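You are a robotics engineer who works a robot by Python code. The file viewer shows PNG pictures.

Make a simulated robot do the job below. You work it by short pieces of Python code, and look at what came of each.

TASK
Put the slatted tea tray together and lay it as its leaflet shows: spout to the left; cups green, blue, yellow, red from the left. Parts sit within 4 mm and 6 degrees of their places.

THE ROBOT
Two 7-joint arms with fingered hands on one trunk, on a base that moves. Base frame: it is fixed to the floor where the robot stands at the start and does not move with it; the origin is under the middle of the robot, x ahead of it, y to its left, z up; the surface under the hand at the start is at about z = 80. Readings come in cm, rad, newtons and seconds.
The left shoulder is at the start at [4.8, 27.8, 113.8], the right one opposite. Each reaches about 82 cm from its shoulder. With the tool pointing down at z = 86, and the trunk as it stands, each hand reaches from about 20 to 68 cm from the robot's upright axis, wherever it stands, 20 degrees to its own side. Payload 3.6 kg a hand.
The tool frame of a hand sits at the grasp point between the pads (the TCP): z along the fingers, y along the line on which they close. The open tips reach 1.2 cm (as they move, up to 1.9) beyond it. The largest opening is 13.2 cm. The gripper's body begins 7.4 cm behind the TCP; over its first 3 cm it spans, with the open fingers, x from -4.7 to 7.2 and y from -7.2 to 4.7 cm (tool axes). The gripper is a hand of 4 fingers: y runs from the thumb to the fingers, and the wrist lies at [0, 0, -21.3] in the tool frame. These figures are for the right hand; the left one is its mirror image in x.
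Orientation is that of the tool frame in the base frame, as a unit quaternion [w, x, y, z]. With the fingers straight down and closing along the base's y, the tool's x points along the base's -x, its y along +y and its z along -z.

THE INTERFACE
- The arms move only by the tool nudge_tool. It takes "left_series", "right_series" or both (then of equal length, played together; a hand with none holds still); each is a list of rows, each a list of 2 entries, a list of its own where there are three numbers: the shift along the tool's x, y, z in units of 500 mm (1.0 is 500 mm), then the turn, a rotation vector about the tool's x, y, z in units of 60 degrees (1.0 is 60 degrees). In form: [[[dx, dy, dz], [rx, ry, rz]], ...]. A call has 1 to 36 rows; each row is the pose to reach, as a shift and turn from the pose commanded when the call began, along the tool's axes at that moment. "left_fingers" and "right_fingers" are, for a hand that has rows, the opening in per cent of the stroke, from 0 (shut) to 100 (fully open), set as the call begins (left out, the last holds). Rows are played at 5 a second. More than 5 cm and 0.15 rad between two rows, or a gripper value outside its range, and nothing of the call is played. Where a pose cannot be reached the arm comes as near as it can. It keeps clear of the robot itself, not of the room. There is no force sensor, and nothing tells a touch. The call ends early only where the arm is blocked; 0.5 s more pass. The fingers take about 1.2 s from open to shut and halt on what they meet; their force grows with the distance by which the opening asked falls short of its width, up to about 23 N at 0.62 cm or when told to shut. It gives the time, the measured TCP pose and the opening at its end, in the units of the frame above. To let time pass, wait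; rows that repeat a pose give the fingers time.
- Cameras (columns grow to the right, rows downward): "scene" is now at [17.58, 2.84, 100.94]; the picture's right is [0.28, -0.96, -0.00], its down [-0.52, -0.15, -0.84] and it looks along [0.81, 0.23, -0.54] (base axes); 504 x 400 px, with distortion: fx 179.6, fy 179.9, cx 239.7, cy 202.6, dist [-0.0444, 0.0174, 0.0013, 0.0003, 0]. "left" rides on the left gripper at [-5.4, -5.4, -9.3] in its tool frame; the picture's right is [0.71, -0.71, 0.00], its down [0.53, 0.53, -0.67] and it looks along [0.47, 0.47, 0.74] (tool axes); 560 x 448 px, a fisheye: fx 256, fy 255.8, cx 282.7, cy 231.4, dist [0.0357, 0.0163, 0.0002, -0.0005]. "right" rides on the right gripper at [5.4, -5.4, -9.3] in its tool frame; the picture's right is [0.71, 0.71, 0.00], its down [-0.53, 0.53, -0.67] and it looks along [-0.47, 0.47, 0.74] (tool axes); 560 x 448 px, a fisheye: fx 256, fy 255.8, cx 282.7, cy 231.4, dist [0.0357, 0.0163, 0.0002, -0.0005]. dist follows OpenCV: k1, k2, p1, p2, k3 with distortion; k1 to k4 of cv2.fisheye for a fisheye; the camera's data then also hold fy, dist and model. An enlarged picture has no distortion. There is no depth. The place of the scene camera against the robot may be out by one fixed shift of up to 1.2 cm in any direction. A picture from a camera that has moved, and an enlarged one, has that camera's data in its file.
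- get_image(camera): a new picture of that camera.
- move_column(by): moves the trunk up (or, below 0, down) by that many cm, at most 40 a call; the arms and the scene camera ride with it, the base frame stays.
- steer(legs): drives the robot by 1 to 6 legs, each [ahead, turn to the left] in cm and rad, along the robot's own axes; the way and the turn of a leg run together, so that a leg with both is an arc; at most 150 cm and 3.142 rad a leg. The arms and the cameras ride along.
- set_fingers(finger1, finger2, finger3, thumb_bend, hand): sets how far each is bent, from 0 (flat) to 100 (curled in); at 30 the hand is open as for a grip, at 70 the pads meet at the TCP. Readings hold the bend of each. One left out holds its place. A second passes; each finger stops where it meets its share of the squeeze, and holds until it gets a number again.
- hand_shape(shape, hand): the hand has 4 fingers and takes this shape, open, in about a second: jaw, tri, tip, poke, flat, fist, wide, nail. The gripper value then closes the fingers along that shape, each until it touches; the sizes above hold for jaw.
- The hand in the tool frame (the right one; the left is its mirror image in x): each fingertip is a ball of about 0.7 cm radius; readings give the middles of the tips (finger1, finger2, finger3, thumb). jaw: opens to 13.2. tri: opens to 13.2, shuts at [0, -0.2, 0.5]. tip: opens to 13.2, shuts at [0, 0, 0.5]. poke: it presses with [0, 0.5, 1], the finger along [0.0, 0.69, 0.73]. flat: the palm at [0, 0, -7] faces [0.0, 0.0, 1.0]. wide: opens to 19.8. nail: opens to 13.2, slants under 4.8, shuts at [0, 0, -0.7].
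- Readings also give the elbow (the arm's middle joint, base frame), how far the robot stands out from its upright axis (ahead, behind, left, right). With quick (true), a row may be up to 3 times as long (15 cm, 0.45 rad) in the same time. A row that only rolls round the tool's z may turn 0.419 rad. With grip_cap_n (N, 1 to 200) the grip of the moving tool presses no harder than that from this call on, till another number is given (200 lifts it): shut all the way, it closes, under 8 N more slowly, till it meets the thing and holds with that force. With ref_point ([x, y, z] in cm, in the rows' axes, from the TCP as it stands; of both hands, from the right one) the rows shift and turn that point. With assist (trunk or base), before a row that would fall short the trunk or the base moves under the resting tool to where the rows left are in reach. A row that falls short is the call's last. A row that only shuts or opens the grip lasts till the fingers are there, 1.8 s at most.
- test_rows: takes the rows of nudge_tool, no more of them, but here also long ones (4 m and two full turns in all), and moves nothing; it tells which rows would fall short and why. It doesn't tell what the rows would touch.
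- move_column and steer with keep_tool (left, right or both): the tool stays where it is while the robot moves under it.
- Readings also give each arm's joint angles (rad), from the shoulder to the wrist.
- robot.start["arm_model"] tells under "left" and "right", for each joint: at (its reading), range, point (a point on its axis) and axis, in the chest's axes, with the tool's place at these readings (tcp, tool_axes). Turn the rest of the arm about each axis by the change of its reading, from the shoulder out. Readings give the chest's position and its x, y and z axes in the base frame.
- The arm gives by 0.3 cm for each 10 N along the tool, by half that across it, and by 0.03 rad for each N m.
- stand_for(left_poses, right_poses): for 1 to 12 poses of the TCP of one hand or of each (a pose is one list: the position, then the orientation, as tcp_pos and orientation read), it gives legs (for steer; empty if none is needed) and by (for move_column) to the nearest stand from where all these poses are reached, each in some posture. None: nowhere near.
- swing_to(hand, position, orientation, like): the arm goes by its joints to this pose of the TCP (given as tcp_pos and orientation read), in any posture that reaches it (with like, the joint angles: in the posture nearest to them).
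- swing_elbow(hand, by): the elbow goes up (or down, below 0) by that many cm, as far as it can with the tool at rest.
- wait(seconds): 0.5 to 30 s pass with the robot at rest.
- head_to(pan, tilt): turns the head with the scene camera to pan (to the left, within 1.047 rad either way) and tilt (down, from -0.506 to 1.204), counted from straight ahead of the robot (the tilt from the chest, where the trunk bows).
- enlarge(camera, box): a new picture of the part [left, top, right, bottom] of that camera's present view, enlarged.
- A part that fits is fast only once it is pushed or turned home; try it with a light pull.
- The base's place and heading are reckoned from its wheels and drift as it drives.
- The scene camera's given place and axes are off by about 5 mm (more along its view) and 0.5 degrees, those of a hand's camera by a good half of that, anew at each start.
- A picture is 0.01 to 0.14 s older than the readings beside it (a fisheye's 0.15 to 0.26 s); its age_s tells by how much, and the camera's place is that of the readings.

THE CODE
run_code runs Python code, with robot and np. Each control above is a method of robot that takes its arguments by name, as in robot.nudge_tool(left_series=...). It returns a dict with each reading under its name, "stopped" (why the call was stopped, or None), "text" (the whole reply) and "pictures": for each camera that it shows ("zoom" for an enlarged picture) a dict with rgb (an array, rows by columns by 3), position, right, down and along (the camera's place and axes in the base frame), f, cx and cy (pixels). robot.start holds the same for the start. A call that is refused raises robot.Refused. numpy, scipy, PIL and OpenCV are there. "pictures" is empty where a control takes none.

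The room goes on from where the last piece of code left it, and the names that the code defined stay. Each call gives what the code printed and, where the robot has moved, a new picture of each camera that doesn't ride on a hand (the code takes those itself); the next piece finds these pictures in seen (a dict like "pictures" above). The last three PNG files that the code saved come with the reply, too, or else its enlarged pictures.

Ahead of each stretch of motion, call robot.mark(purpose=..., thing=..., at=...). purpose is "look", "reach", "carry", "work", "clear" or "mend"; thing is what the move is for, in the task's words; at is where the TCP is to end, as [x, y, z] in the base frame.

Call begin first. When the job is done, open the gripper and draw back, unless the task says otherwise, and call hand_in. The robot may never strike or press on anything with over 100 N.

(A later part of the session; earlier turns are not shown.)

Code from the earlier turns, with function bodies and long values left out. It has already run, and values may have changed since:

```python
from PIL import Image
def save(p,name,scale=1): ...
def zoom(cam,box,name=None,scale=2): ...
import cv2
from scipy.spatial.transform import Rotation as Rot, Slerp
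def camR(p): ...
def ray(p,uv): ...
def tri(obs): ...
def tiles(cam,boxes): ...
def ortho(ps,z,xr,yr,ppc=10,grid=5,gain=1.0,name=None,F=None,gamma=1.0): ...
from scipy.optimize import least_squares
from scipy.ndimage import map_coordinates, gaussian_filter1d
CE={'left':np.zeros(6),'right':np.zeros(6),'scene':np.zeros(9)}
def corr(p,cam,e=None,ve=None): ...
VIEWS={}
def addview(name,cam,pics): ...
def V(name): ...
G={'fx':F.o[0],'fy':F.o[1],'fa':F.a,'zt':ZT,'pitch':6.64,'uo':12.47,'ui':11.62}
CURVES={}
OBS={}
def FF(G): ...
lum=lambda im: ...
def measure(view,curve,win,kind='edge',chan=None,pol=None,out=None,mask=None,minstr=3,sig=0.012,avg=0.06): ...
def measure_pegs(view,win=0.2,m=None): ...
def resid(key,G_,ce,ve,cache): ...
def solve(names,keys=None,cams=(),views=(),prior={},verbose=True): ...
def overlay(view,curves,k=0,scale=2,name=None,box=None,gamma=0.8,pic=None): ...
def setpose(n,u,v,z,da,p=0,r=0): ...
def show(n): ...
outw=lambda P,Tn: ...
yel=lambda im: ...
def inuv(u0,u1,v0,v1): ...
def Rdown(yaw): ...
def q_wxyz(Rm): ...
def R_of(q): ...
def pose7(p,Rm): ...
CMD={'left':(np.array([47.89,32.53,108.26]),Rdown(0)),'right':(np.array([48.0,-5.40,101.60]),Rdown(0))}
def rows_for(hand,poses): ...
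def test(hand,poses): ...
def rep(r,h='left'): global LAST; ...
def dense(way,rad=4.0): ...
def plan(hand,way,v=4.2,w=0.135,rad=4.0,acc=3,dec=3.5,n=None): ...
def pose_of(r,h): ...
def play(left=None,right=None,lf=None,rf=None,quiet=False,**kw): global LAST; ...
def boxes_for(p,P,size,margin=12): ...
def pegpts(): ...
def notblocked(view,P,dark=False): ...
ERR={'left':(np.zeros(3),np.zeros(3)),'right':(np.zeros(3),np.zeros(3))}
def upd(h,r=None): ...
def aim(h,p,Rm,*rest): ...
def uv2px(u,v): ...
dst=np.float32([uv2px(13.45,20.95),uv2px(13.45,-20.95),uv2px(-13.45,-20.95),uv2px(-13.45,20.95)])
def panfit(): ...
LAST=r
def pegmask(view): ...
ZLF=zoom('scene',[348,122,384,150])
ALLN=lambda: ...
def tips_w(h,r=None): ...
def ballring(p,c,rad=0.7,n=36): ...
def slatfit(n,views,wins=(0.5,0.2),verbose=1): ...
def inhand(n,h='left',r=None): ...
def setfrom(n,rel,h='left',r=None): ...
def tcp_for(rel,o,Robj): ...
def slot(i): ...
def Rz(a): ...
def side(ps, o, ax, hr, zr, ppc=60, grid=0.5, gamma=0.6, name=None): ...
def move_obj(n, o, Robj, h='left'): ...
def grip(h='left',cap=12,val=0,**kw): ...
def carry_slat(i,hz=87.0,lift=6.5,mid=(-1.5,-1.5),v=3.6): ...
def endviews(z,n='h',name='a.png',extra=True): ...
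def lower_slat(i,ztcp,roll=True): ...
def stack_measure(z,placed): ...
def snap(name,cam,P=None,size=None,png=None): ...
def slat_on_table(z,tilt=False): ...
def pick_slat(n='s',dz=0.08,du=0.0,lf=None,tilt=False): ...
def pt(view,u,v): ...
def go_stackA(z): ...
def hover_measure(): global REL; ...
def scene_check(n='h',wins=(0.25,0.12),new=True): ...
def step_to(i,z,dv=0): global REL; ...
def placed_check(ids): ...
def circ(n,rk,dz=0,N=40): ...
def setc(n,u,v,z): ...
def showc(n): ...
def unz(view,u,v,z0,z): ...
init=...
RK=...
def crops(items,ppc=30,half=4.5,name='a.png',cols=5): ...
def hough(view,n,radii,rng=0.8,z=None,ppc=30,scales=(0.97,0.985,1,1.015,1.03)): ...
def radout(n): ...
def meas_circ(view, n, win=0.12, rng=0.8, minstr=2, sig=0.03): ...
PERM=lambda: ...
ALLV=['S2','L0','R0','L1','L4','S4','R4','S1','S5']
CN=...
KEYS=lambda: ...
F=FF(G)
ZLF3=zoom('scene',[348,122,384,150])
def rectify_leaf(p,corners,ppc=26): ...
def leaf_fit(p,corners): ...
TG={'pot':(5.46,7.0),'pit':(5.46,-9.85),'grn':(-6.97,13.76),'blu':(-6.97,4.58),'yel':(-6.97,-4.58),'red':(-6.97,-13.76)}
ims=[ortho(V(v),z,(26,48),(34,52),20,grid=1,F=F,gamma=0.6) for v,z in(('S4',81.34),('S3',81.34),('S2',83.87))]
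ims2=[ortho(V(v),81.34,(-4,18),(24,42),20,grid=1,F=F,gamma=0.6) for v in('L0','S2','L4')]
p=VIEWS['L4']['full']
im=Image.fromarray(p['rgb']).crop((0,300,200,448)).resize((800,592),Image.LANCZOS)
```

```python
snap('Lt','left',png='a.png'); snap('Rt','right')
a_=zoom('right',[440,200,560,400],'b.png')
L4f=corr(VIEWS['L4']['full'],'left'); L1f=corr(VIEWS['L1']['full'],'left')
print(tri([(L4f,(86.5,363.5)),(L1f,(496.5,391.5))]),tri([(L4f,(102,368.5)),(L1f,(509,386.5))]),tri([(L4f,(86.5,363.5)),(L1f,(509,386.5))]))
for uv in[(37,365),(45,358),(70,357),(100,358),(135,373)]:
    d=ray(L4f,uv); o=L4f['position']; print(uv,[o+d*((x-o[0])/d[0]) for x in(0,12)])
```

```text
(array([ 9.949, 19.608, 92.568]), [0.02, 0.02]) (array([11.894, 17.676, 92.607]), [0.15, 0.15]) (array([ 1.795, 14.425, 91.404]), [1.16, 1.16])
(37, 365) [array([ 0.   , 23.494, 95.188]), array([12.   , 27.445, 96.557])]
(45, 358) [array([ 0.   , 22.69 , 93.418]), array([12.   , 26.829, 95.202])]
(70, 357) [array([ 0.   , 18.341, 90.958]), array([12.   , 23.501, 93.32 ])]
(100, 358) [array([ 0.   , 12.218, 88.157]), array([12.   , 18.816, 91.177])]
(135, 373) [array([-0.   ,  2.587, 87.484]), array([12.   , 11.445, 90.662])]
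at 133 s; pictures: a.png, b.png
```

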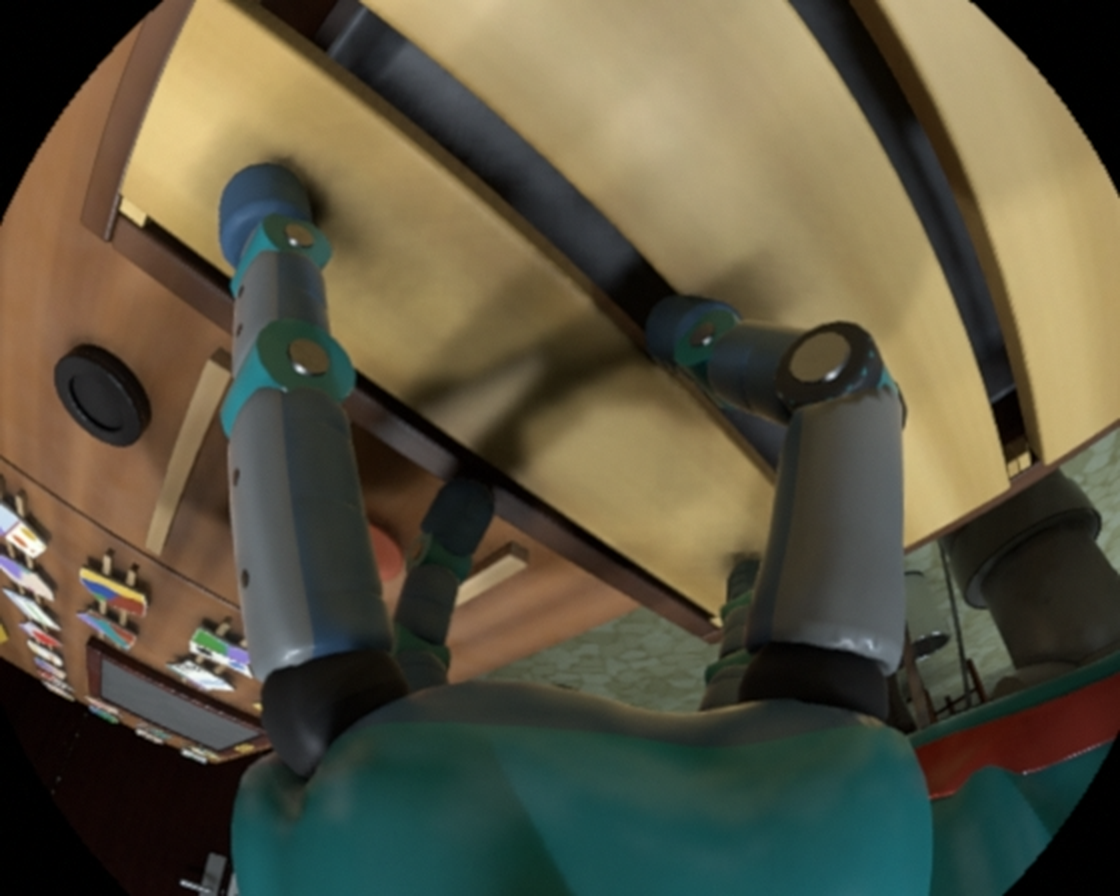

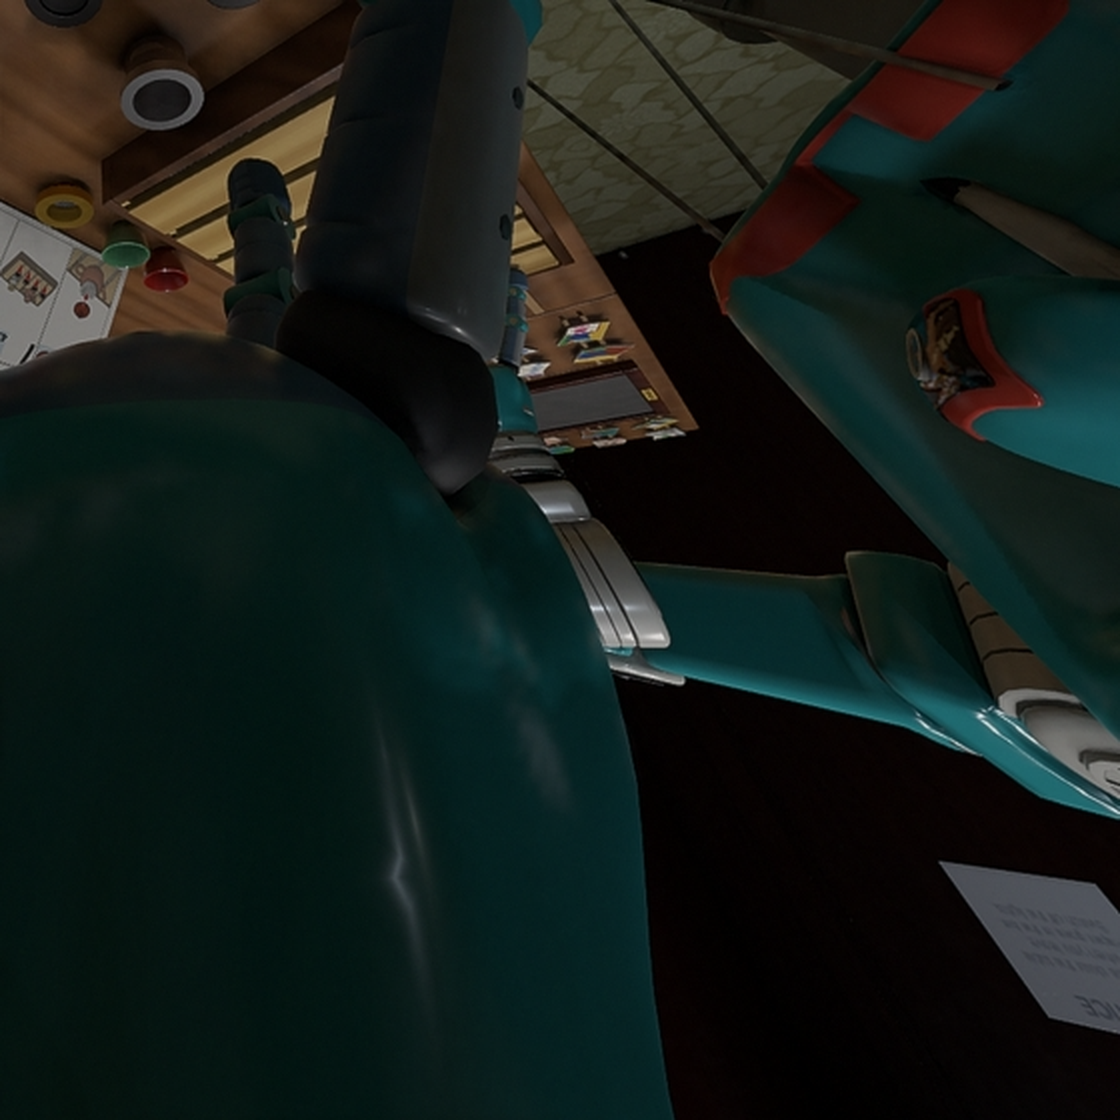

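```python
setc('cD',41.1,42.85,81.34); setc('blu',33.65,44.3,83.87); setc('cC',14.35,34.35,81.34); setc('lid',-0.6,33.1,81.4)
cen=np.array([0.04,0.31,0])
def emu(d,p,Rm): return (Rz(-d).apply(np.array(p)-cen)+cen,Rz(-d)*Rm)
def P_(n,z): return np.array([G[n+'x'],G[n+'y'],z])
def T_(n,z): return F.w([*TG[n],z])
def tt(h,d,poses):
    t=robot.test_rows(**{h+'_series':rows_for(h,[emu(d,*q) for q in poses])})['text'].split('\n')[0]
    return 'ok' if t.startswith('every') else t[t.find('short:'):][:110]
fa=G['fa']
for dd in(13,23,30):
    d=np.radians(dd); print('--- heading',dd)
    R_=lambda a: Rdown(fa+np.radians(a))
    print('pot pick',tt('right',d,[(P_('pot',93),R_(30)),(P_('pot',83.5),R_(30))]))
    for n,z,tn,z2 in(('pit',86,'pit',92),('inf',85,'pot',94),('str',82.3,'pit',95),('cA',81.2,'yel',87),('cB',81.2,'red',87),('grn',83,'pit',95),('red',83,'pit',95),('yel',83,'yel',89)):
        print(n,tt('right',d,[(P_(n,95),R_(90)),(P_(n,z),R_(90))]))
    for n in('cC',): print(n,tt('left',d,[(P_(n,95),R_(0)),(P_(n,81.2),R_(0))]))
    for n in('grn','blu','yel','red'): print('left place',n,tt('left',d,[(T_(n,95),R_(0)),(T_(n,87),R_(0))]))
    for n in('yel','red'): print('right place',n,tt('right',d,[(T_(n,95),R_(90)),(T_(n,87),R_(90))]))
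for dd in(8,0,-10,-20,-30):
    d=np.radians(dd); print('--- heading',dd)
    for n,z in(('blu',83.3),('cD',81.2)): print(n,tt('left',d,[(P_(n,90),R_(0)),(P_(n,z),R_(0))]))
    for n in('grn','blu','yel','red'): print('left place',n,tt('left',d,[(T_(n,95),R_(0)),(T_(n,87),R_(0))]))
```

```text
--- heading 13
pot pick ok
pit ok
inf ok
str ok
cA ok
cB ok
grn ok
red short: row 1, 2 (row 1: the arm is stretched; short by 1.6 cm and 0.052 rad; the last pose is in reach with th
yel ok
cC ok
left place grn ok
left place blu ok
left place yel ok
left place red ok
right place yel ok
right place red ok
--- heading 23
pot pick ok
pit ok
inf ok
str ok
cA ok
cB ok
grn ok
red ok
yel ok
cC ok
left place grn ok
left place blu ok
left place yel ok
left place red short: row 1, 2 (row 1: the arm would meet the robot's body; short by 3.7 cm and 0.035 rad; the last pose is i
right place yel ok
right place red ok
--- heading 30
pot pick ok
pit ok
inf ok
str ok
cA ok
cB short: row 1, 2 (row 1: joint 4 at its end (1 is at the shoulder); short by 0.5 cm and 0.035 rad; another post
grn ok
red ok
yel ok
cC ok
left place grn ok
left place blu ok
left place yel ok
left place red short: row 1, 2 (row 1: the arm would meet the robot's body; short by 7.7 cm and 0.087 rad; no clear posture r
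right place yel ok
right place red ok
--- heading 8
blu short: row 1, 2 (row 1: the arm is stretched; short by 0.7 cm and 0.0 rad; the last pose is in reach with the 
cD short: row 1, 2 (row 1: the arm is stretched; short by 8.0 cm and 0.035 rad; no clear posture reaches the last
left place grn ok
left place blu ok
left place yel ok
left place red ok
--- heading 0
blu ok
cD short: row 1, 2 (row 1: the arm is stretched; short by 5.0 cm and 0.0 rad; no clear posture reaches the last p
left place grn short: row 1, 2 (row 1: joint 4, 6 at its end (1 is at the shoulder); short by 7.7 cm and 0.035 rad; the last 
left place blu ok
left place yel ok
left place red ok
--- heading -10
blu ok
cD short: row 1, 2 (row 1: the arm is stretched; short by 1.9 cm and 0.0 rad; no clear posture reaches the last p
left place grn short: row 1, 2 (row 1: joint 4, 6 at its end (1 is at the shoulder); short by 10.4 cm and 0.14 rad; the last 
left place blu short: row 1, 2 (row 1: joint 4, 6 at its end (1 is at the shoulder); short by 6.7 cm and 0.087 rad; another p
left place yel ok
left place red ok
--- heading -20
blu ok
cD short: row 2 (row 2: the arm is stretched; short by 3.3 cm and 0.0 rad; the last pose is in reach with the tru
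left place grn short: row 1, 2 (row 1: joint 4, 6 at its end (1 is at the shoulder); short by 14.3 cm and 0.297 rad; the last
left place blu short: row 1, 2 (row 1: joint 4, 6 at its end (1 is at the shoulder); short by 9.5 cm and 0.244 rad; the last 
left place yel ok
left place red ok
--- heading -30
blu ok
cD ok
left place grn short: row 1, 2 (row 1: joint 4, 6 at its end (1 is at the shoulder); short by 19.2 cm and 0.471 rad; the last
left place blu short: row 1, 2 (row 1: joint 4, 6 at its end (1 is at the shoulder); short by 12.3 cm and 0.419 rad; the last
left place yel short: row 1, 2 (row 1: joint 4, 6 at its end (1 is at the shoulder); short by 6.5 cm and 0.279 rad; the last 
left place red ok
at 133 s; pictures: scene
```

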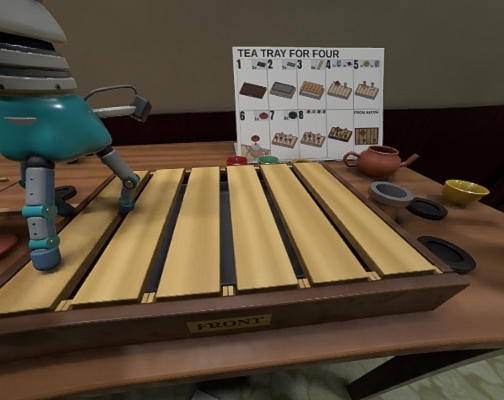

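```python
def side_crop(view,n,z,half=10,ppc=24):
    l=F.l([G[n+'x'],G[n+'y'],0]); return ortho(V(view),z,(l[0]-half,l[0]+half),(l[1]-half,l[1]+half),ppc,grid=2,F=F,gamma=0.6)
Image.fromarray(np.vstack([np.hstack([side_crop(v,'pot',z) for v in('R4','R0','S1')]) for z in(86.5,84.3)])).save('a.png')
for dd in(15,20,23):
    d=np.radians(dd); print('--- heading',dd)
    for a0 in(30,):
        print('pot',tt('right',d,[(P_('pot',93),R_(a0)),(P_('pot',83.5),R_(a0)),(P_('pot',93),R_(a0)),(F.w([10,-15,93]),R_(a0+100)),(T_('pot',93),R_(a0+195)),(T_('pot',89.3),R_(a0+195))]))
    for a in(0,90,180):
        print('grn place',a,tt('right',d,[(T_('yel',97),R_(a/2)),(T_('grn',95),R_(a)),(T_('grn',89),R_(a))]),'| blu',tt('right',d,[(T_('yel',97),R_(a/2)),(T_('blu',95),R_(a)),(T_('blu',87),R_(a))]))
```

```text
--- heading 15
pot short: row 5, 6 (row 5: the arm would meet the robot's body; short by 8.4 cm and 1.71 rad; another posture of 
grn place 0 short: row 2, 3 (row 2: the arm would meet the robot's body; short by 5.8 cm and 0.0 rad; the last pose is in  | blu short: row 3 (row 3: the arm would meet the robot's body; short by 5.0 cm and 0.0 rad; another posture of the 
grn place 90 ok | blu ok
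grn place 180 ok | blu ok
--- heading 20
pot short: row 5, 6 (row 5: the arm would meet the robot's body; short by 7.7 cm and 1.571 rad; another posture of
grn place 0 short: row 2, 3 (row 2: the arm would meet the robot's body; short by 4.6 cm and 0.0 rad; another posture of t | blu short: row 3 (row 3: the arm would meet the robot's body; short by 2.9 cm and 0.0 rad; another posture of the 
grn place 90 ok | blu ok
grn place 180 ok | blu ok
--- heading 23
pot short: row 5, 6 (row 5: the arm would meet the robot's body; short by 7.4 cm and 1.518 rad; another posture of
grn place 0 short: row 2, 3 (row 2: the arm would meet the robot's body; short by 2.3 cm and 0.0 rad; another posture of t | blu short: row 3 (row 3: the arm would meet the robot's body; short by 1.9 cm and 0.0 rad; another posture of the 
grn place 90 ok | blu ok
grn place 180 ok | blu ok
at 133 s; pictures: scene, a.png
```

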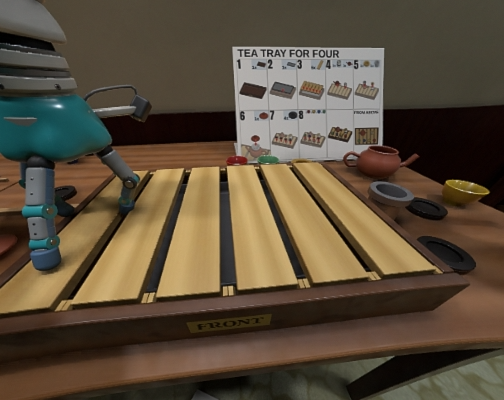

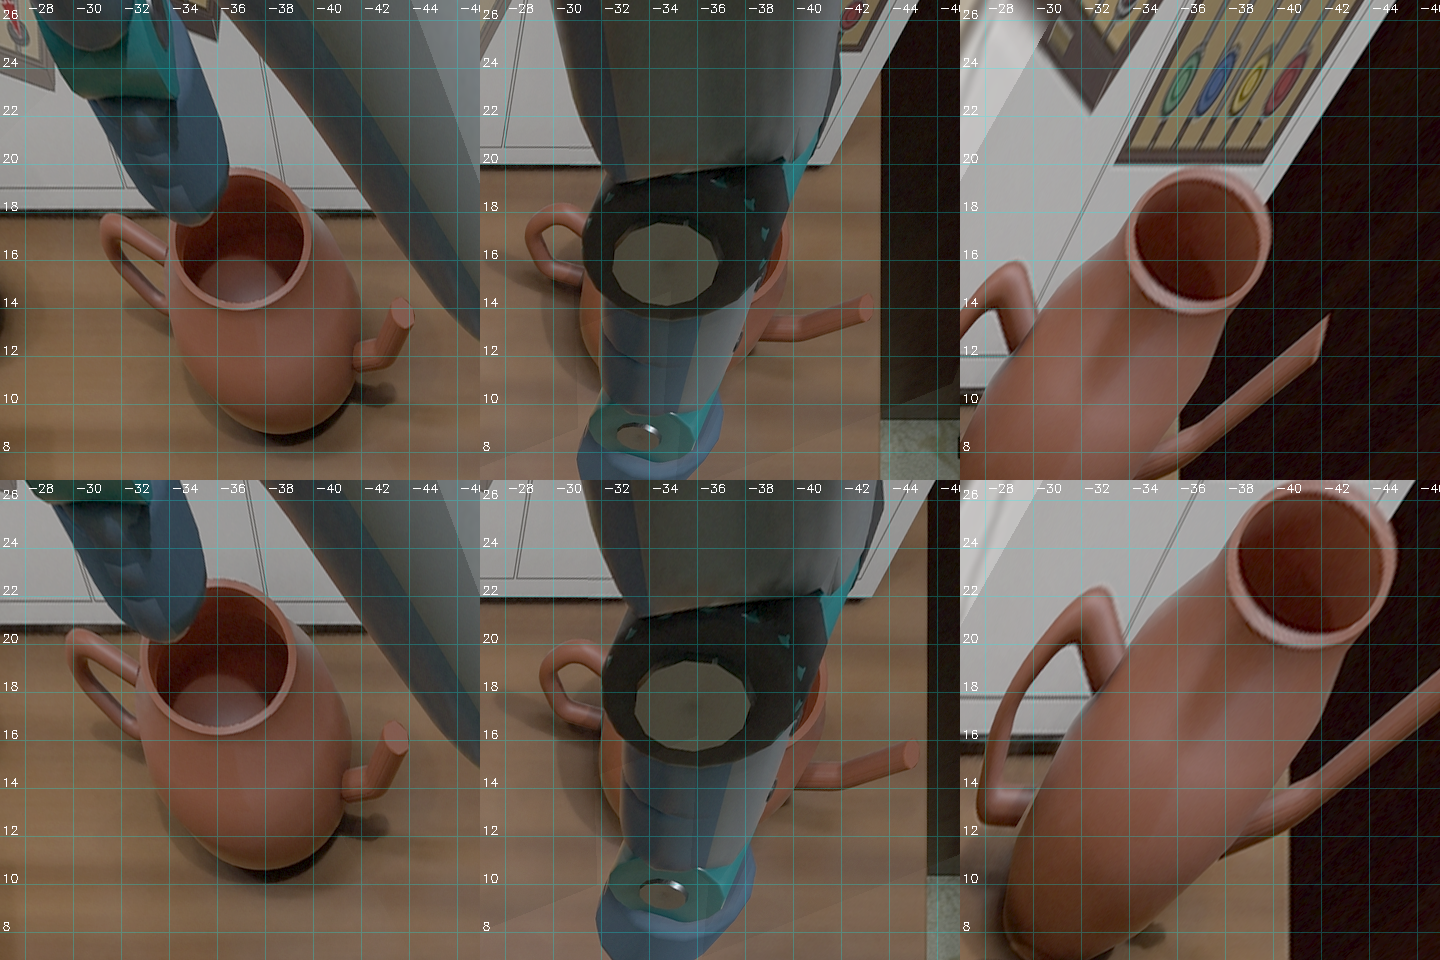

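```python
def rows_for(hand,poses):
    p0,R0_=CMD[hand]; rows=[]; prev=np.zeros(3)
    for p,Rm in poses:
        rv=(R0_.inv()*Rm).as_rotvec(); a=np.linalg.norm(rv)
        if a>1e-6:
            alt=rv*(1-2*np.pi/a)
            if np.linalg.norm(alt-prev)<np.linalg.norm(rv-prev): rv=alt
        prev=rv; rows.append([[float(v) for v in R0_.inv().apply(p-p0)/50],[float(v) for v in rv/np.radians(60)]])
    return rows
for dd in(15,20,23):
    d=np.radians(dd); a0=20; print('--- heading',dd)
    way=[(P_('pot',93),R_(a0)),(P_('pot',83.5),R_(a0)),(P_('pot',93),R_(a0)),(F.w([10,-15,93]),R_(a0+100)),(T_('pot',93),R_(a0+205)),(T_('pot',89.3),R_(a0+205))]
    print('pot',tt('right',d,way))
    way2=way[:5]+[(T_('pot',100),R_(225)),(P_('pit',100),R_(225)),(P_('pit',86),R_(225)),(P_('pit',95),R_(225)),(T_('pit',95),R_(225)),(T_('pit',92),R_(225))]
    print('pit',tt('right',d,way2))
    way3=way[:5]+[(T_('pot',100),R_(225)),(P_('inf',100),R_(225)),(P_('inf',85),R_(225)),(P_('inf',102),R_(225)),(T_('pot',102),R_(225)),(T_('pot',94),R_(225)),(T_('pot',100),R_(225)),(P_('str',100),R_(225)),(P_('str',82.3),R_(225))]
    print('inf',tt('right',d,way3))
```

```text
--- heading 15
pot ok
pit ok
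inf ok
--- heading 20
pot ok
pit ok
inf ok
--- heading 23
pot ok
pit ok
inf ok
at 133 s; pictures: scene
```

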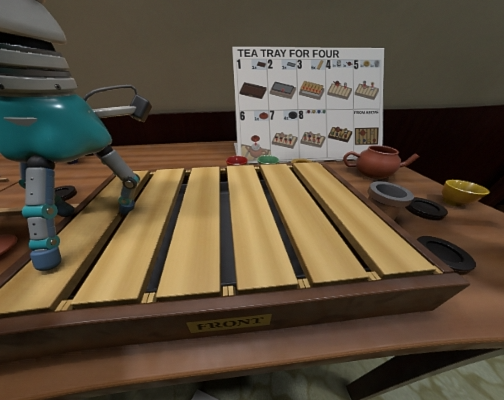

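```python
DR={'R':Rz(0),'t':np.zeros(3)}; HD=[0.0]
def conv(p):
    q=dict(p); q['raw']=p; q['position']=DR['R'].apply(np.array(p['position'],float))+DR['t']
    for k in('right','down','along'): q[k]=DR['R'].apply(np.array(p[k],float))
    q['hd']=HD[0]+DR['R'].as_rotvec()[2]; return q
def corr(p,cam,e=None,ve=None):
    e=CE[cam] if e is None else e
    M=camR(p); q=dict(p); rv=np.array(e[:3]); tv=np.array(e[3:6])
    if ve is not None: rv=rv+ve[:3]; tv=tv+ve[3:6]
    q['position']=np.array(p['position'])+tv@M
    if len(e)>6:
        c,s=np.cos(p.get('hd',0)),np.sin(p.get('hd',0)); q['position']=q['position']+[c*e[6]-s*e[7],s*e[6]+c*e[7],e[8]]
    M2=Rot.from_rotvec(rv).as_matrix().T@M
    q['right'],q['down'],q['along']=M2
    return q
def zoom(cam,box,name=None,scale=2):
    p=conv(robot.enlarge(camera=cam,box=[int(b) for b in box])['pictures']['zoom'])
    if name: save(p,name,scale)
    return p
def getpic(cam): return conv(robot.get_image(camera=cam)['pictures'][cam])
def snap(name,cam,P=None,size=None,png=None):
    size=size or ((126,100) if cam=='scene' else (160,160))
    p=getpic(cam)
    for i in range(25):
        q=getpic(cam); same=q['age_s']==p['age_s'] and np.allclose(q['position'],p['position']); p=q
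        if same: break
    T_=tiles(cam,boxes_for(corr(p,cam),P,size)) if P is not None else []
    addview(name,cam,T_+[p]); VIEWS[name]['full']=p; VIEWS[name]['read']=LAST
    for k in [k for k in OBS if k[0]==name]: OBS.pop(k)
    if png: save(p,png,2)
    return len(T_)
def pose_of(r,h): return DR['R'].apply(np.array(r[h+'_tcp_pos']))+DR['t'],DR['R']*R_of(r[h+'_orientation'])
def turn(a):
    global LAST
    b0=LAST['robot x, y, heading']; old={h:pose_of(LAST,h) for h in CMD}
    r=robot.steer(legs=[[0.0,float(a)]]); LAST=r; b1=r['robot x, y, heading']; HD[0]=b1[2]; print(r['stopped'],b0,b1,r['t'],r['text'][:200].split('t: ')[0])
    return old
def relocate(name,wins=(1.0,0.4,0.15),old=None):
    # find the base's drift from the front pegs seen by the head camera
    snap(name,'scene',pegpts())
    VIEWS[name]['pri']=np.r_[[0.03]*3,[1.5]*3]
    return name
robot.mark(purpose="clear",thing="slat",at=list(F.w([6.2,21.2,96])))
p1,R1=CMD['left']; ERR['left']=(np.array([-0.05,0,0.15]),np.zeros(3))
pl=plan('left',[(p1+[0,0,5],R1,3.0),aim('left',F.w([6.2,21.2,96]),Rdown(fa-np.radians(17)))])
r=play(left=pl)
robot.mark(purpose="reach",thing="teapot",at=list(P_('pot',83.5)))
OLD=turn(np.radians(17)); print(LAST['text'])
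snap('S7','scene',pegpts(),png='a.png'); overlay('S7',['groove'],k=-1,name='a.png');
```

```text
left N=7 t=135.0 pos [33.45 32.98 96.01] uv [ 6.202 21.351] err [-0.107  0.14   0.16 ] mrad [-2.1  1.9 -5.1] w 7.26 
  tips [[-8.1, 0.03, 0.17], [0.04, 3.83, 0.55], [8.37, 0.04, 0.01], [0.01, -3.32, 0.61]] bend [22.0, 50.0, 20.0, 54.0] j [1.044, 1.52, -0.826, 2.313, -1.415, 1.588, -0.414] chest [0.89, 0.01, 112.17]
None [0.04, 0.31, 0.0] [0.43, -1.09, 0.298] 136.9 
t: 136.9
left_tcp_pos: [22.88, 40.11, 95.97]
left_orientation: [-0.001, -0.198, 0.98, -0.001]
left_grip_width: 7.26
left_shape: fingers
left_bend: [22.0, 50.0, 20.0, 54.0]
left_fingertips: [[-8.1, 0.03, 0.17], [0.04, 3.83, 0.55], [8.37, 0.04, 0.01], [0.01, -3.32, 0.61]]
left_joint angles: [1.044, 1.52, -0.826, 2.313, -1.415, 1.588, -0.412]
left_elbow: [-0.23, 57.61, 116.59]
right_tcp_pos: [53.73, -16.39, 101.28]
right_orientation: [-0.001, -0.343, 0.939, 0.0]
right_grip_width: 13.19
right_shape: jaw
right_bend: [30.0, 30.0, 30.0, 30.0]
right_fingertips: [[7.2, 0.07, 0.49], [0.04, 7.28, 0.49], [-7.17, 0.0, 0.47], [-0.09, -7.25, 0.52]]
right_joint angles: [1.388, 1.196, -1.012, 1.766, -1.433, 1.747, 2.056]
right_elbow: [40.41, -41.67, 117.21]
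trunk travel left (down, up): [-39.8, 27.7]
robot x, y, heading: [0.43, -1.09, 0.298]
stands out: [54.1, 25.7, 63.2, 57.0]
chest position: [1.45, -1.01, 112.08]
chest axes: [[0.9556, 0.2919, -0.0395], [-0.2921, 0.9564, -0.0001], [0.0378, 0.0116, 0.9992]]
head pan, tilt: [0.298, 0.618]
at 137 s; pictures: scene, a.png
```

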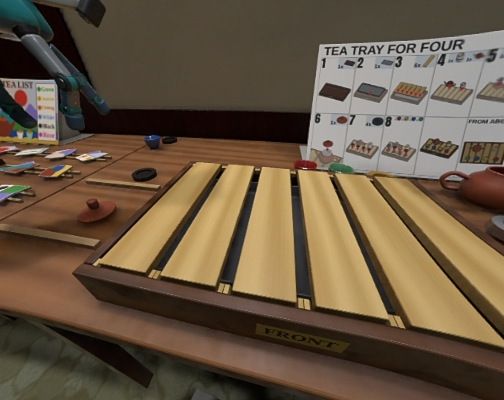

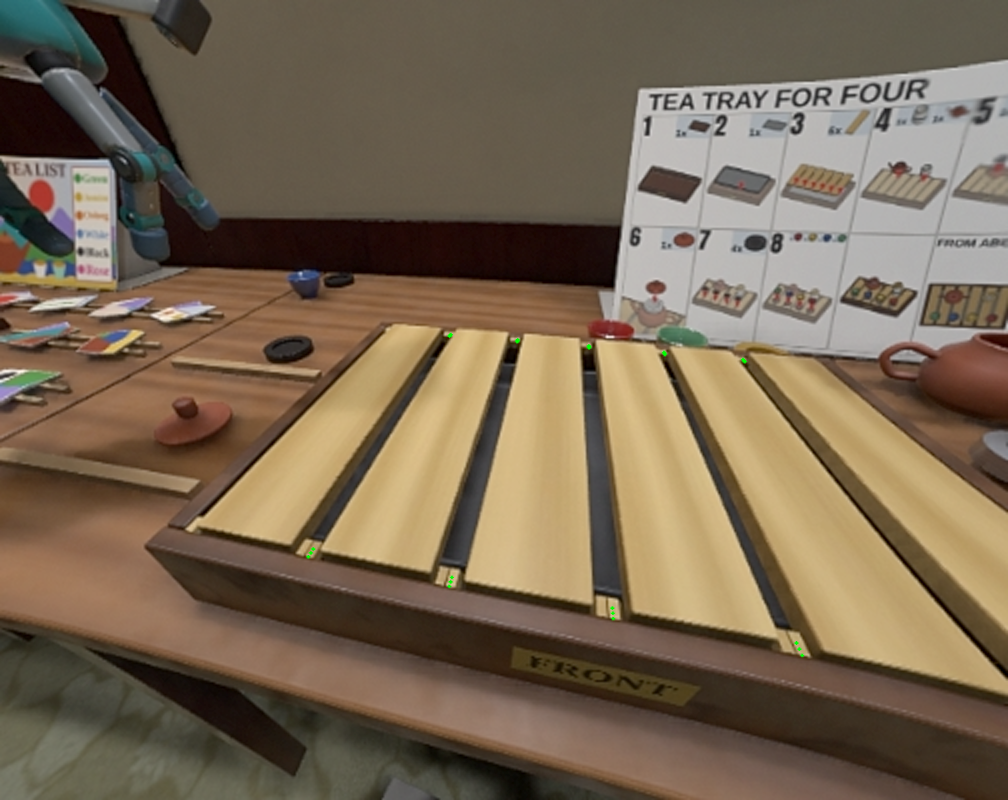

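```python
robot.mark(purpose="look",thing="tea tray",at=list(pose_of(LAST,'right')[0]))
LAST=robot.head_to(pan=0.0,tilt=0.6)
def reconv(name): VIEWS[name]['pics']=[conv(p['raw']) for p in VIEWS[name]['pics']]; VIEWS[name]['full']=VIEWS[name]['pics'][-1]
def relocate(name,m=None,wins=(0.35,0.2,0.12),new=True):
    if new: snap(name,'scene',pegpts())
    for win in wins:
        print(measure_pegs(name,win,np.ones(10,bool) if m is None else m))
        keys=[k for k in OBS if k[0]==name]; R_0,t_0=DR['R'],DR['t'].copy(); c=F.o
        def setD(x): DR['R']=Rz(x[2])*R_0; DR['t']=Rz(x[2]).apply(t_0-c)+c+[x[0],x[1],0]; reconv(name)
        def fn(x):
            setD(x); cache={}; return np.r_[np.concatenate([resid(k,G,CE,{name:x[3:]},cache)/OBS[k]['s'] for k in keys]),x[3:]/np.r_[[0.0005]*3,[0.02]*3]]
        s=least_squares(fn,np.zeros(9),loss='cauchy',f_scale=2,x_scale=[.1,.1,.003]+[.001]*3+[.03]*3); setD(s.x); VIEWS[name]['ve']=s.x[3:]
    print('drift',DR['t'],np.degrees(DR['R'].as_rotvec()[2]),'ve',s.x[3:],'med',np.median(np.abs(s.fun)))
def resync(errs):
    for h in CMD:
        p,Rm=pose_of(LAST,h); CMD[h]=(p-errs[h][0],Rot.from_rotvec(-errs[h][1])*Rm); ERR[h]=errs[h]
# errors before the turn, carried along
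ERRS={h:(Rz(0.298).apply(OLD[h][0]-CMD[h][0]),Rz(0.298).apply((OLD[h][1]*CMD[h][1].inv()).as_rotvec())) for h in CMD}
relocate('S7'); resync(ERRS); print(ERRS)
overlay('S7',['groove','pot','inf','cA','cB','yel'],k=-1,name='a.png');
snap('R7','right',np.vstack([CURVES[n](G)[0] for n in('pot','inf','str','cA','yel','grn','red')]+[pegpts(),F.w([[13.8,-43.5,86.6],[20,-30,84]])]))
overlay('R7',['groove','pot','inf','cA','cB','yel','str','grn','red'],k=-1,name='b.png');
```

```text
(array([1, 1, 1, 1, 1, 1, 1, 1, 1, 1]), 69)
(array([1, 1, 1, 1, 1, 1, 1, 1, 1, 1]), 70)
(array([1, 1, 1, 1, 1, 1, 1, 1, 1, 1]), 70)
drift [-0.112 -0.21   0.   ] -0.028355298074283122 ve [ 0.     0.    -0.     0.     0.006  0.004] med 0.1635940930930375
{'left': (array([-0.143,  0.102,  0.16 ]), array([-0.003,  0.001, -0.005])), 'right': (array([-0.117,  0.021,  0.3  ]), array([-0.001,  0.002, -0.002]))}
at 138 s; pictures: scene, a.png, b.png
```

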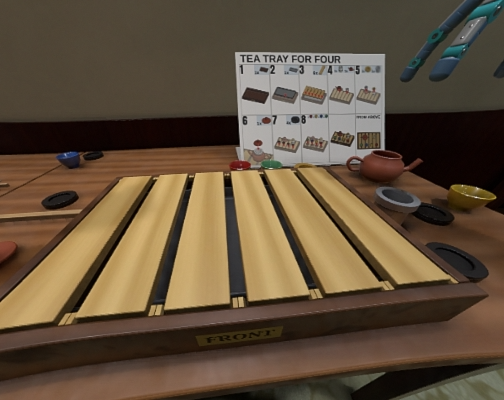

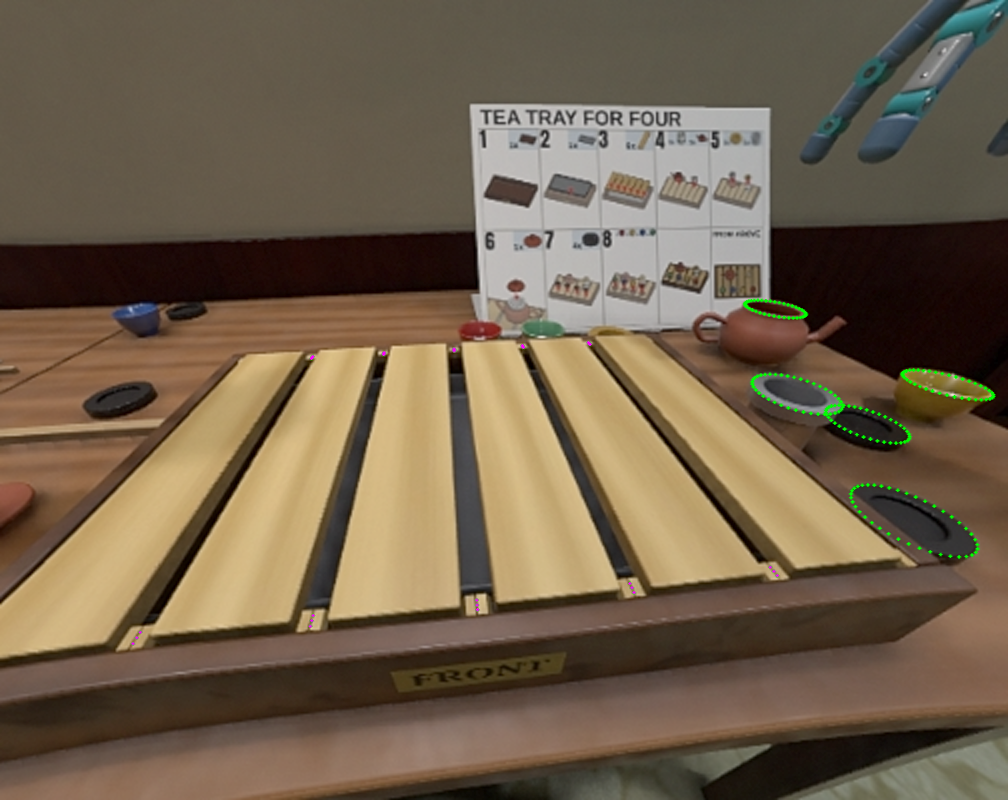

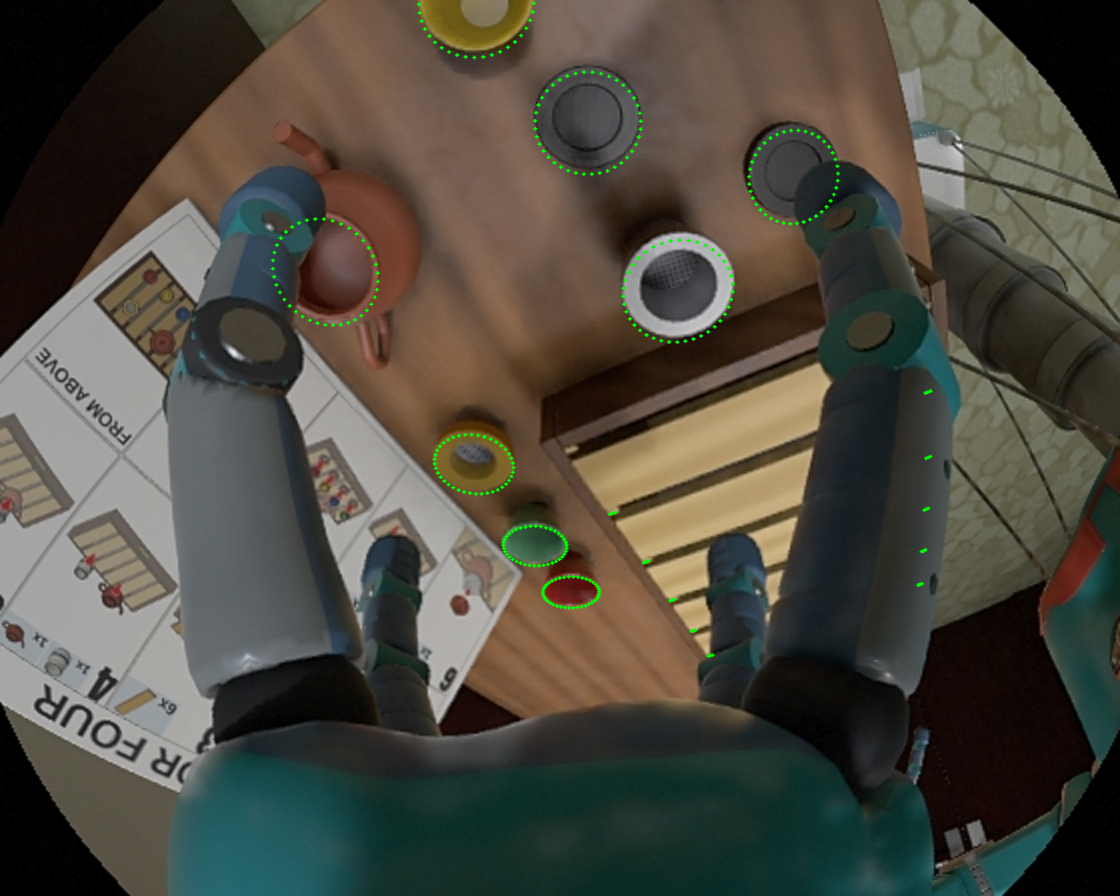

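```python
EPOCH=['e1']; G.update(dx=0.,dy=0.,da=0.)
for v in('S7','R7'): VIEWS[v]['epoch']='e1'
def resid(key,G_,ce,ve,cache):
    view,curve=key; v=VIEWS[view]; o=OBS[key]
    if curve not in cache: cache[curve]=CURVES[curve](G_)[0]
    if view not in cache:
        q=corr(v['pics'][0],v['cam'],ce[v['cam']],ve.get(view,v['ve'])); c,M=q['position'],np.array([q['right'],q['down'],q['along']])
        if v.get('epoch')==EPOCH[0] and (G_['dx'] or G_['dy'] or G_['da']):
            Rm=Rz(G_['da']).as_matrix(); c=Rm@(c-F.o)+F.o+[G_['dx'],G_['dy'],0]; M=M@Rm.T
        cache[view]=(c,M)
    c,M=cache[view]
    return (((cache[curve][o['i']]-c)@M.T)*o['m']).sum(1)
def fold():
    Rm=Rz(G['da']); d=np.array([G['dx'],G['dy'],0]); c=F.o
    DR['t']=Rm.apply(DR['t']-c)+c+d; DR['R']=Rm*DR['R']
    for h in CMD: CMD[h]=(Rm.apply(CMD[h][0]-c)+c+d,Rm*CMD[h][1])
    for v in VIEWS:
        if VIEWS[v].get('epoch')==EPOCH[0]: reconv(v)
    G.update(dx=0.,dy=0.,da=0.); print('drift',DR['t'],np.degrees(DR['R'].as_rotvec()[2]))
G['lidR']=2.93; RK['lid']='lidR'
for n in('lid','cC','cD','blu'): CURVES[n]=circ(n,RK[n])
for n in('cC','cD'): CURVES[n+'_i']=circ(n,'cor')
snap('L7','left',np.vstack([CURVES['lid'](G)[0],CURVES['cC'](G)[0],pegpts()]),png='b.png'); VIEWS['L7']['epoch']='e1'
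for v,n in[('R7','inf'),('R7','str'),('R7','cA'),('S7','inf'),('L0','lid'),('S2','lid'),('L4','lid'),('L7','lid'),('L0','cC'),('S2','cC')]: print(v,n,meas_circ(v,n))
crops([('R7','inf'),('R7','str'),('R7','cA'),('S7','inf'),('L0','lid'),('S2','lid'),('L4','lid'),('L7','lid'),('L0','cC'),('S2','cC')],ppc=27)
```

```text
R7 inf (array([  1.63, -26.8 ,  85.36]), 1, 6.0)
R7 str (array([ 19.68, -19.82,  82.57]), 1, 5.4)
R7 cA (array([  2.  , -36.26,  81.77]), 1.015, 6.0)
S7 inf (array([  1.9 , -26.64,  85.36]), 1, 4.5)
L0 lid (array([-0.95, 33.54, 80.85]), 0.985, 3.9)
S2 lid (array([-0.42, 33.51, 81.1 ]), 0.985, 4.3)
L4 lid (array([-1.09, 33.54, 80.79]), 0.97, 3.8)
L7 lid (array([-0.88, 33.27, 81.03]), 0.985, 4.6)
L0 cC (array([14.22, 34.42, 81.34]), 1, 5.4)
S2 cC (array([14.22, 34.28, 81.34]), 1, 4.9)
at 138 s; pictures: b.png, a.png
```

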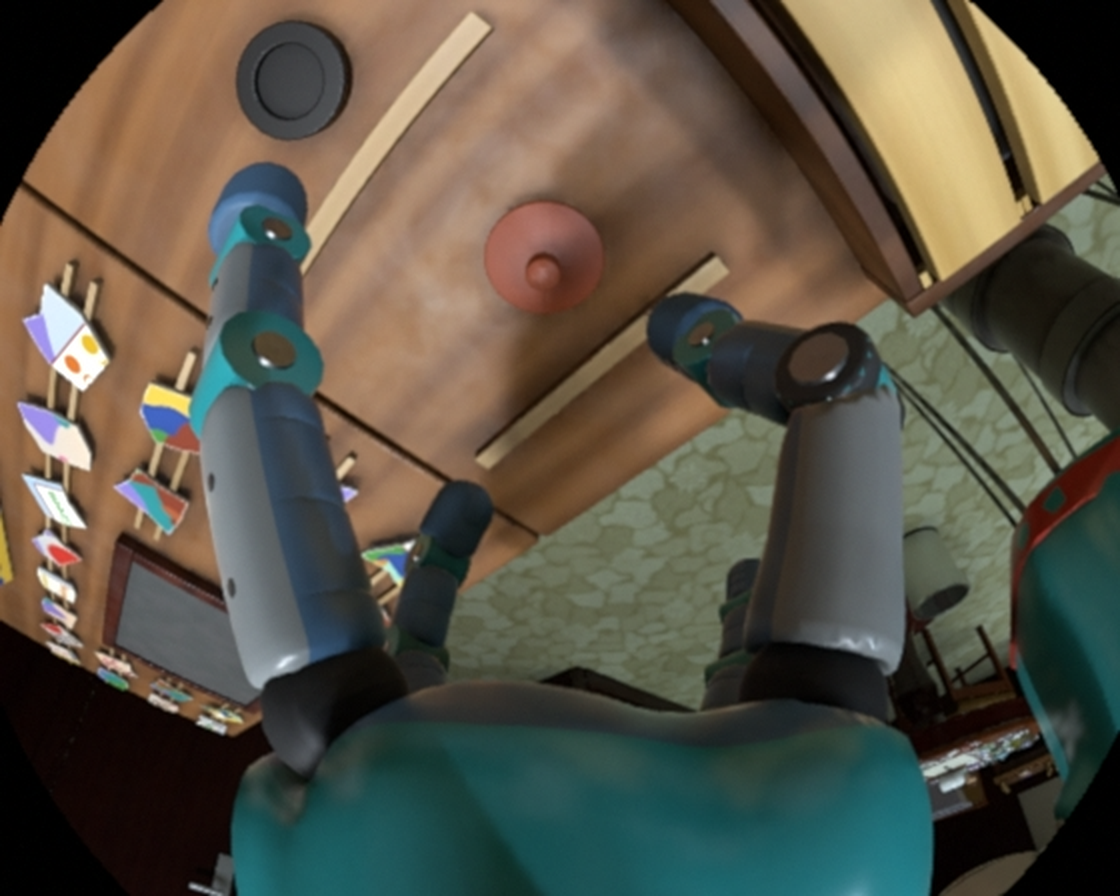

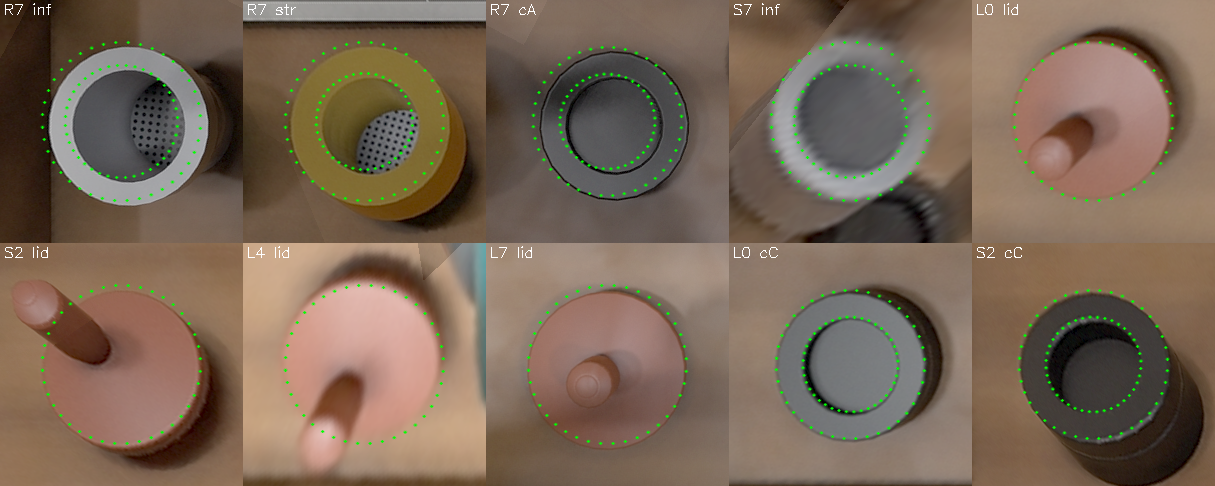

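```python
OBS.pop(('S7','inf'),None);OBS.pop(('S7','inf_i'),None);OBS.pop(('L4','lid'),None)
print(meas_circ('L7','cC'),measure_pegs('L7',0.25))
for k in[k for k in OBS if k[0]=='L7' and k[1] in('groove','pegi','pego')]: OBS.pop(k)
CN+= [n+k for n in('lid','cC') for k in'xyz']+['lidR']
ALLV+=['S7','R7','L7']
def bundle(extra=(),verbose=1):
    global F
    ks=[k for k in KEYS() if k[1] not in('grn','red','h','s') and not k[1].startswith('p') or k[1] in('pan','pn2','pegi','pego','pot','pit')]
    ks=[k for k in ks if k[0] in ALLV]
    solve(ALLN()+CN+['dx','dy','da']+list(extra),keys=ks,cams=('left','right','scene'),views=ALLV,prior={'zt':(85.55,0.005)},verbose=verbose); fold(); F=FF(G)
bundle()
for v in ALLV: print(v,VIEWS[v]['ve'][:3]*1000,VIEWS[v]['ve'][3:])
for n in list(init)+['lid','cC']: showc(n)
Image.fromarray(np.hstack([side_crop(v,'pot',86.6,ppc=22) for v in('R4','R7','S1')])).save('a.png')
c=P_('pot',0); cam=V('S1')[0]['position']; ax=np.cross(c-cam*[1,1,0],[0,0,1]); ax/=np.linalg.norm(ax)
side(V('S1'),c,ax,(-9,9),(79,88),ppc=60,grid=1,name='b.png');
c=P_('pit',0); ax=np.cross(c-cam*[1,1,0],[0,0,1]); ax/=np.linalg.norm(ax)
im1=side(V('S1'),c,ax,(-4.5,4.5),(78,90),ppc=60,grid=1)
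c=P_('inf',0); ax=np.cross(c-cam*[1,1,0],[0,0,1]); ax/=np.linalg.norm(ax)
im2=side(V('S1'),c,ax,(-4.5,4.5),(78,90),ppc=60,grid=1); Image.fromarray(np.hstack([im1,im2])).save('c.png')
```

```text
(array([14.12, 34.22, 81.34]), 1, 5.5) (array([0, 0, 0, 0, 0, 0, 0, 0, 1, 1]), 12)
fx=36.011(0.037) fy=10.857(0.037) fa=0.400(0.001) zt=85.550(0.005) pitch=6.602(0.007) uo=12.291(0.013) ui=11.489(0.012) panx=60.654(0.029) pany=43.528(0.034) panz=82.811(0.018) pana=1.971(0.001) panL=36.391(0.047) panW=20.109(0.026) B3x=48.520(0.025) B3y=33.315(0.025) B3z=83.815(0.009) B3a=1.971(0.001) slL=24.329(0.027) slW=5.129(0.009) zfl=81.296(0.010) vi=19.769(0.022) pn2x=35.894(0.045) pn2y=10.722(0.041) pn2z=83.830(0.020) pn2a=1.975(0.001) potx=65.981(0.061) poty=-16.659(0.056) potz=86.584(0.016) infx=48.047(0.054) infy=-12.982(0.050) infz=85.364(0.011) strx=61.987(0.045) stry=0.484(0.042) strz=82.584(0.021) yelx=56.649(0.068) yely=-28.073(0.063) yelz=83.878(0.016) cAx=52.045(0.062) cAy=-21.496(0.057) cAz=81.335(0.014) cBx=40.517(0.061) cBy=-18.376(0.056) cBz=81.337(0.015) pitx=42.910(0.072) pity=-31.745(0.066) pitz=87.774(0.018) potR=2.943(0.008) infR=2.941(0.004) infr=2.086(0.004) strR=2.940(0.005) strr=1.788(0.004) cupR=2.600(0.005) coR=2.760(0.004) cor=1.772(0.003) pitR=2.704(0.006) lidx=22.419(0.041) lidy=41.305(0.042) lidz=81.285(0.014) cCx=35.748(0.035) cCy=48.122(0.035) cCz=81.321(0.013) lidR=2.909(0.005) dx=0.009(0.032) dy=0.159(0.031) da=0.001(0.000)
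left [0.52  2.259 3.594] [-0.164  0.148 -0.048] sd [0.653 0.947 0.938] [0.028 0.026 0.028]
right [ 0.406 -0.617  5.249] [0.023 0.329 0.53 ] sd [0.644 0.836 0.966] [0.066 0.041 0.06 ]
scene [-2.107 -9.499  1.45 ] [-0.359 -0.162  0.034  0.534 -0.535 -0.054] sd [0.38  0.961 0.709] [0.038 0.252 0.177 0.067 0.072 0.307]

drift [-0.097 -0.072  0.   ] 0.004085091714214439
S2 [ 0.224 -0.815  0.088] [ 0.004 -0.014 -0.   ]
L0 [-0.375 -0.565  1.335] [-0.009  0.028 -0.006]
R0 [ 0.107 -0.31   0.107] [-0.009  0.044 -0.021]
L1 [ 0.266  0.187 -0.091] [ 0.034 -0.031  0.059]
L4 [-0.422 -0.054  0.01 ] [-0.01   0.043 -0.055]
S4 [-0.04   0.102 -0.257] [-0.018 -0.002  0.014]
R4 [ 0.389  0.919 -1.313] [ 0.    -0.076 -0.035]
S1 [-0.368 -0.111  0.201] [-0.033 -0.018  0.014]
S5 [ 0.051  0.106 -0.146] [-0.024 -0.002  0.01 ]
S7 [0.111 0.622 0.129] [ 0.069  0.035 -0.037]
R7 [-0.483 -0.628  1.366] [0.009 0.038 0.066]
L7 [ 0.547  0.501 -1.144] [-0.018 -0.036  0.002]
pot base [ 65.981 -16.659  86.584] uv [ 16.888 -37.015]
inf base [ 48.047 -12.982  85.364] uv [  1.802 -26.643]
str base [61.987  0.484 82.584] uv [ 19.886 -19.67 ]
yel base [ 56.649 -28.073  83.878] uv [  3.848 -43.894]
cA base [ 52.045 -21.496  81.335] uv [  2.169 -36.043]
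cB base [ 40.517 -18.376  81.337] uv [ -7.234 -28.68 ]
pit base [ 42.91  -31.745  87.774] uv [-10.237 -41.925]
grn base [58.443  8.701 83.875] uv [ 19.821 -10.721]
red base [56.05  15.739 83.875] uv [20.358 -3.307]
lid base [22.419 41.305 81.285] uv [-0.661 33.338]
cC base [35.748 48.122 81.321] uv [14.271 34.426]
at 138 s; pictures: a.png, b.png, c.png
```

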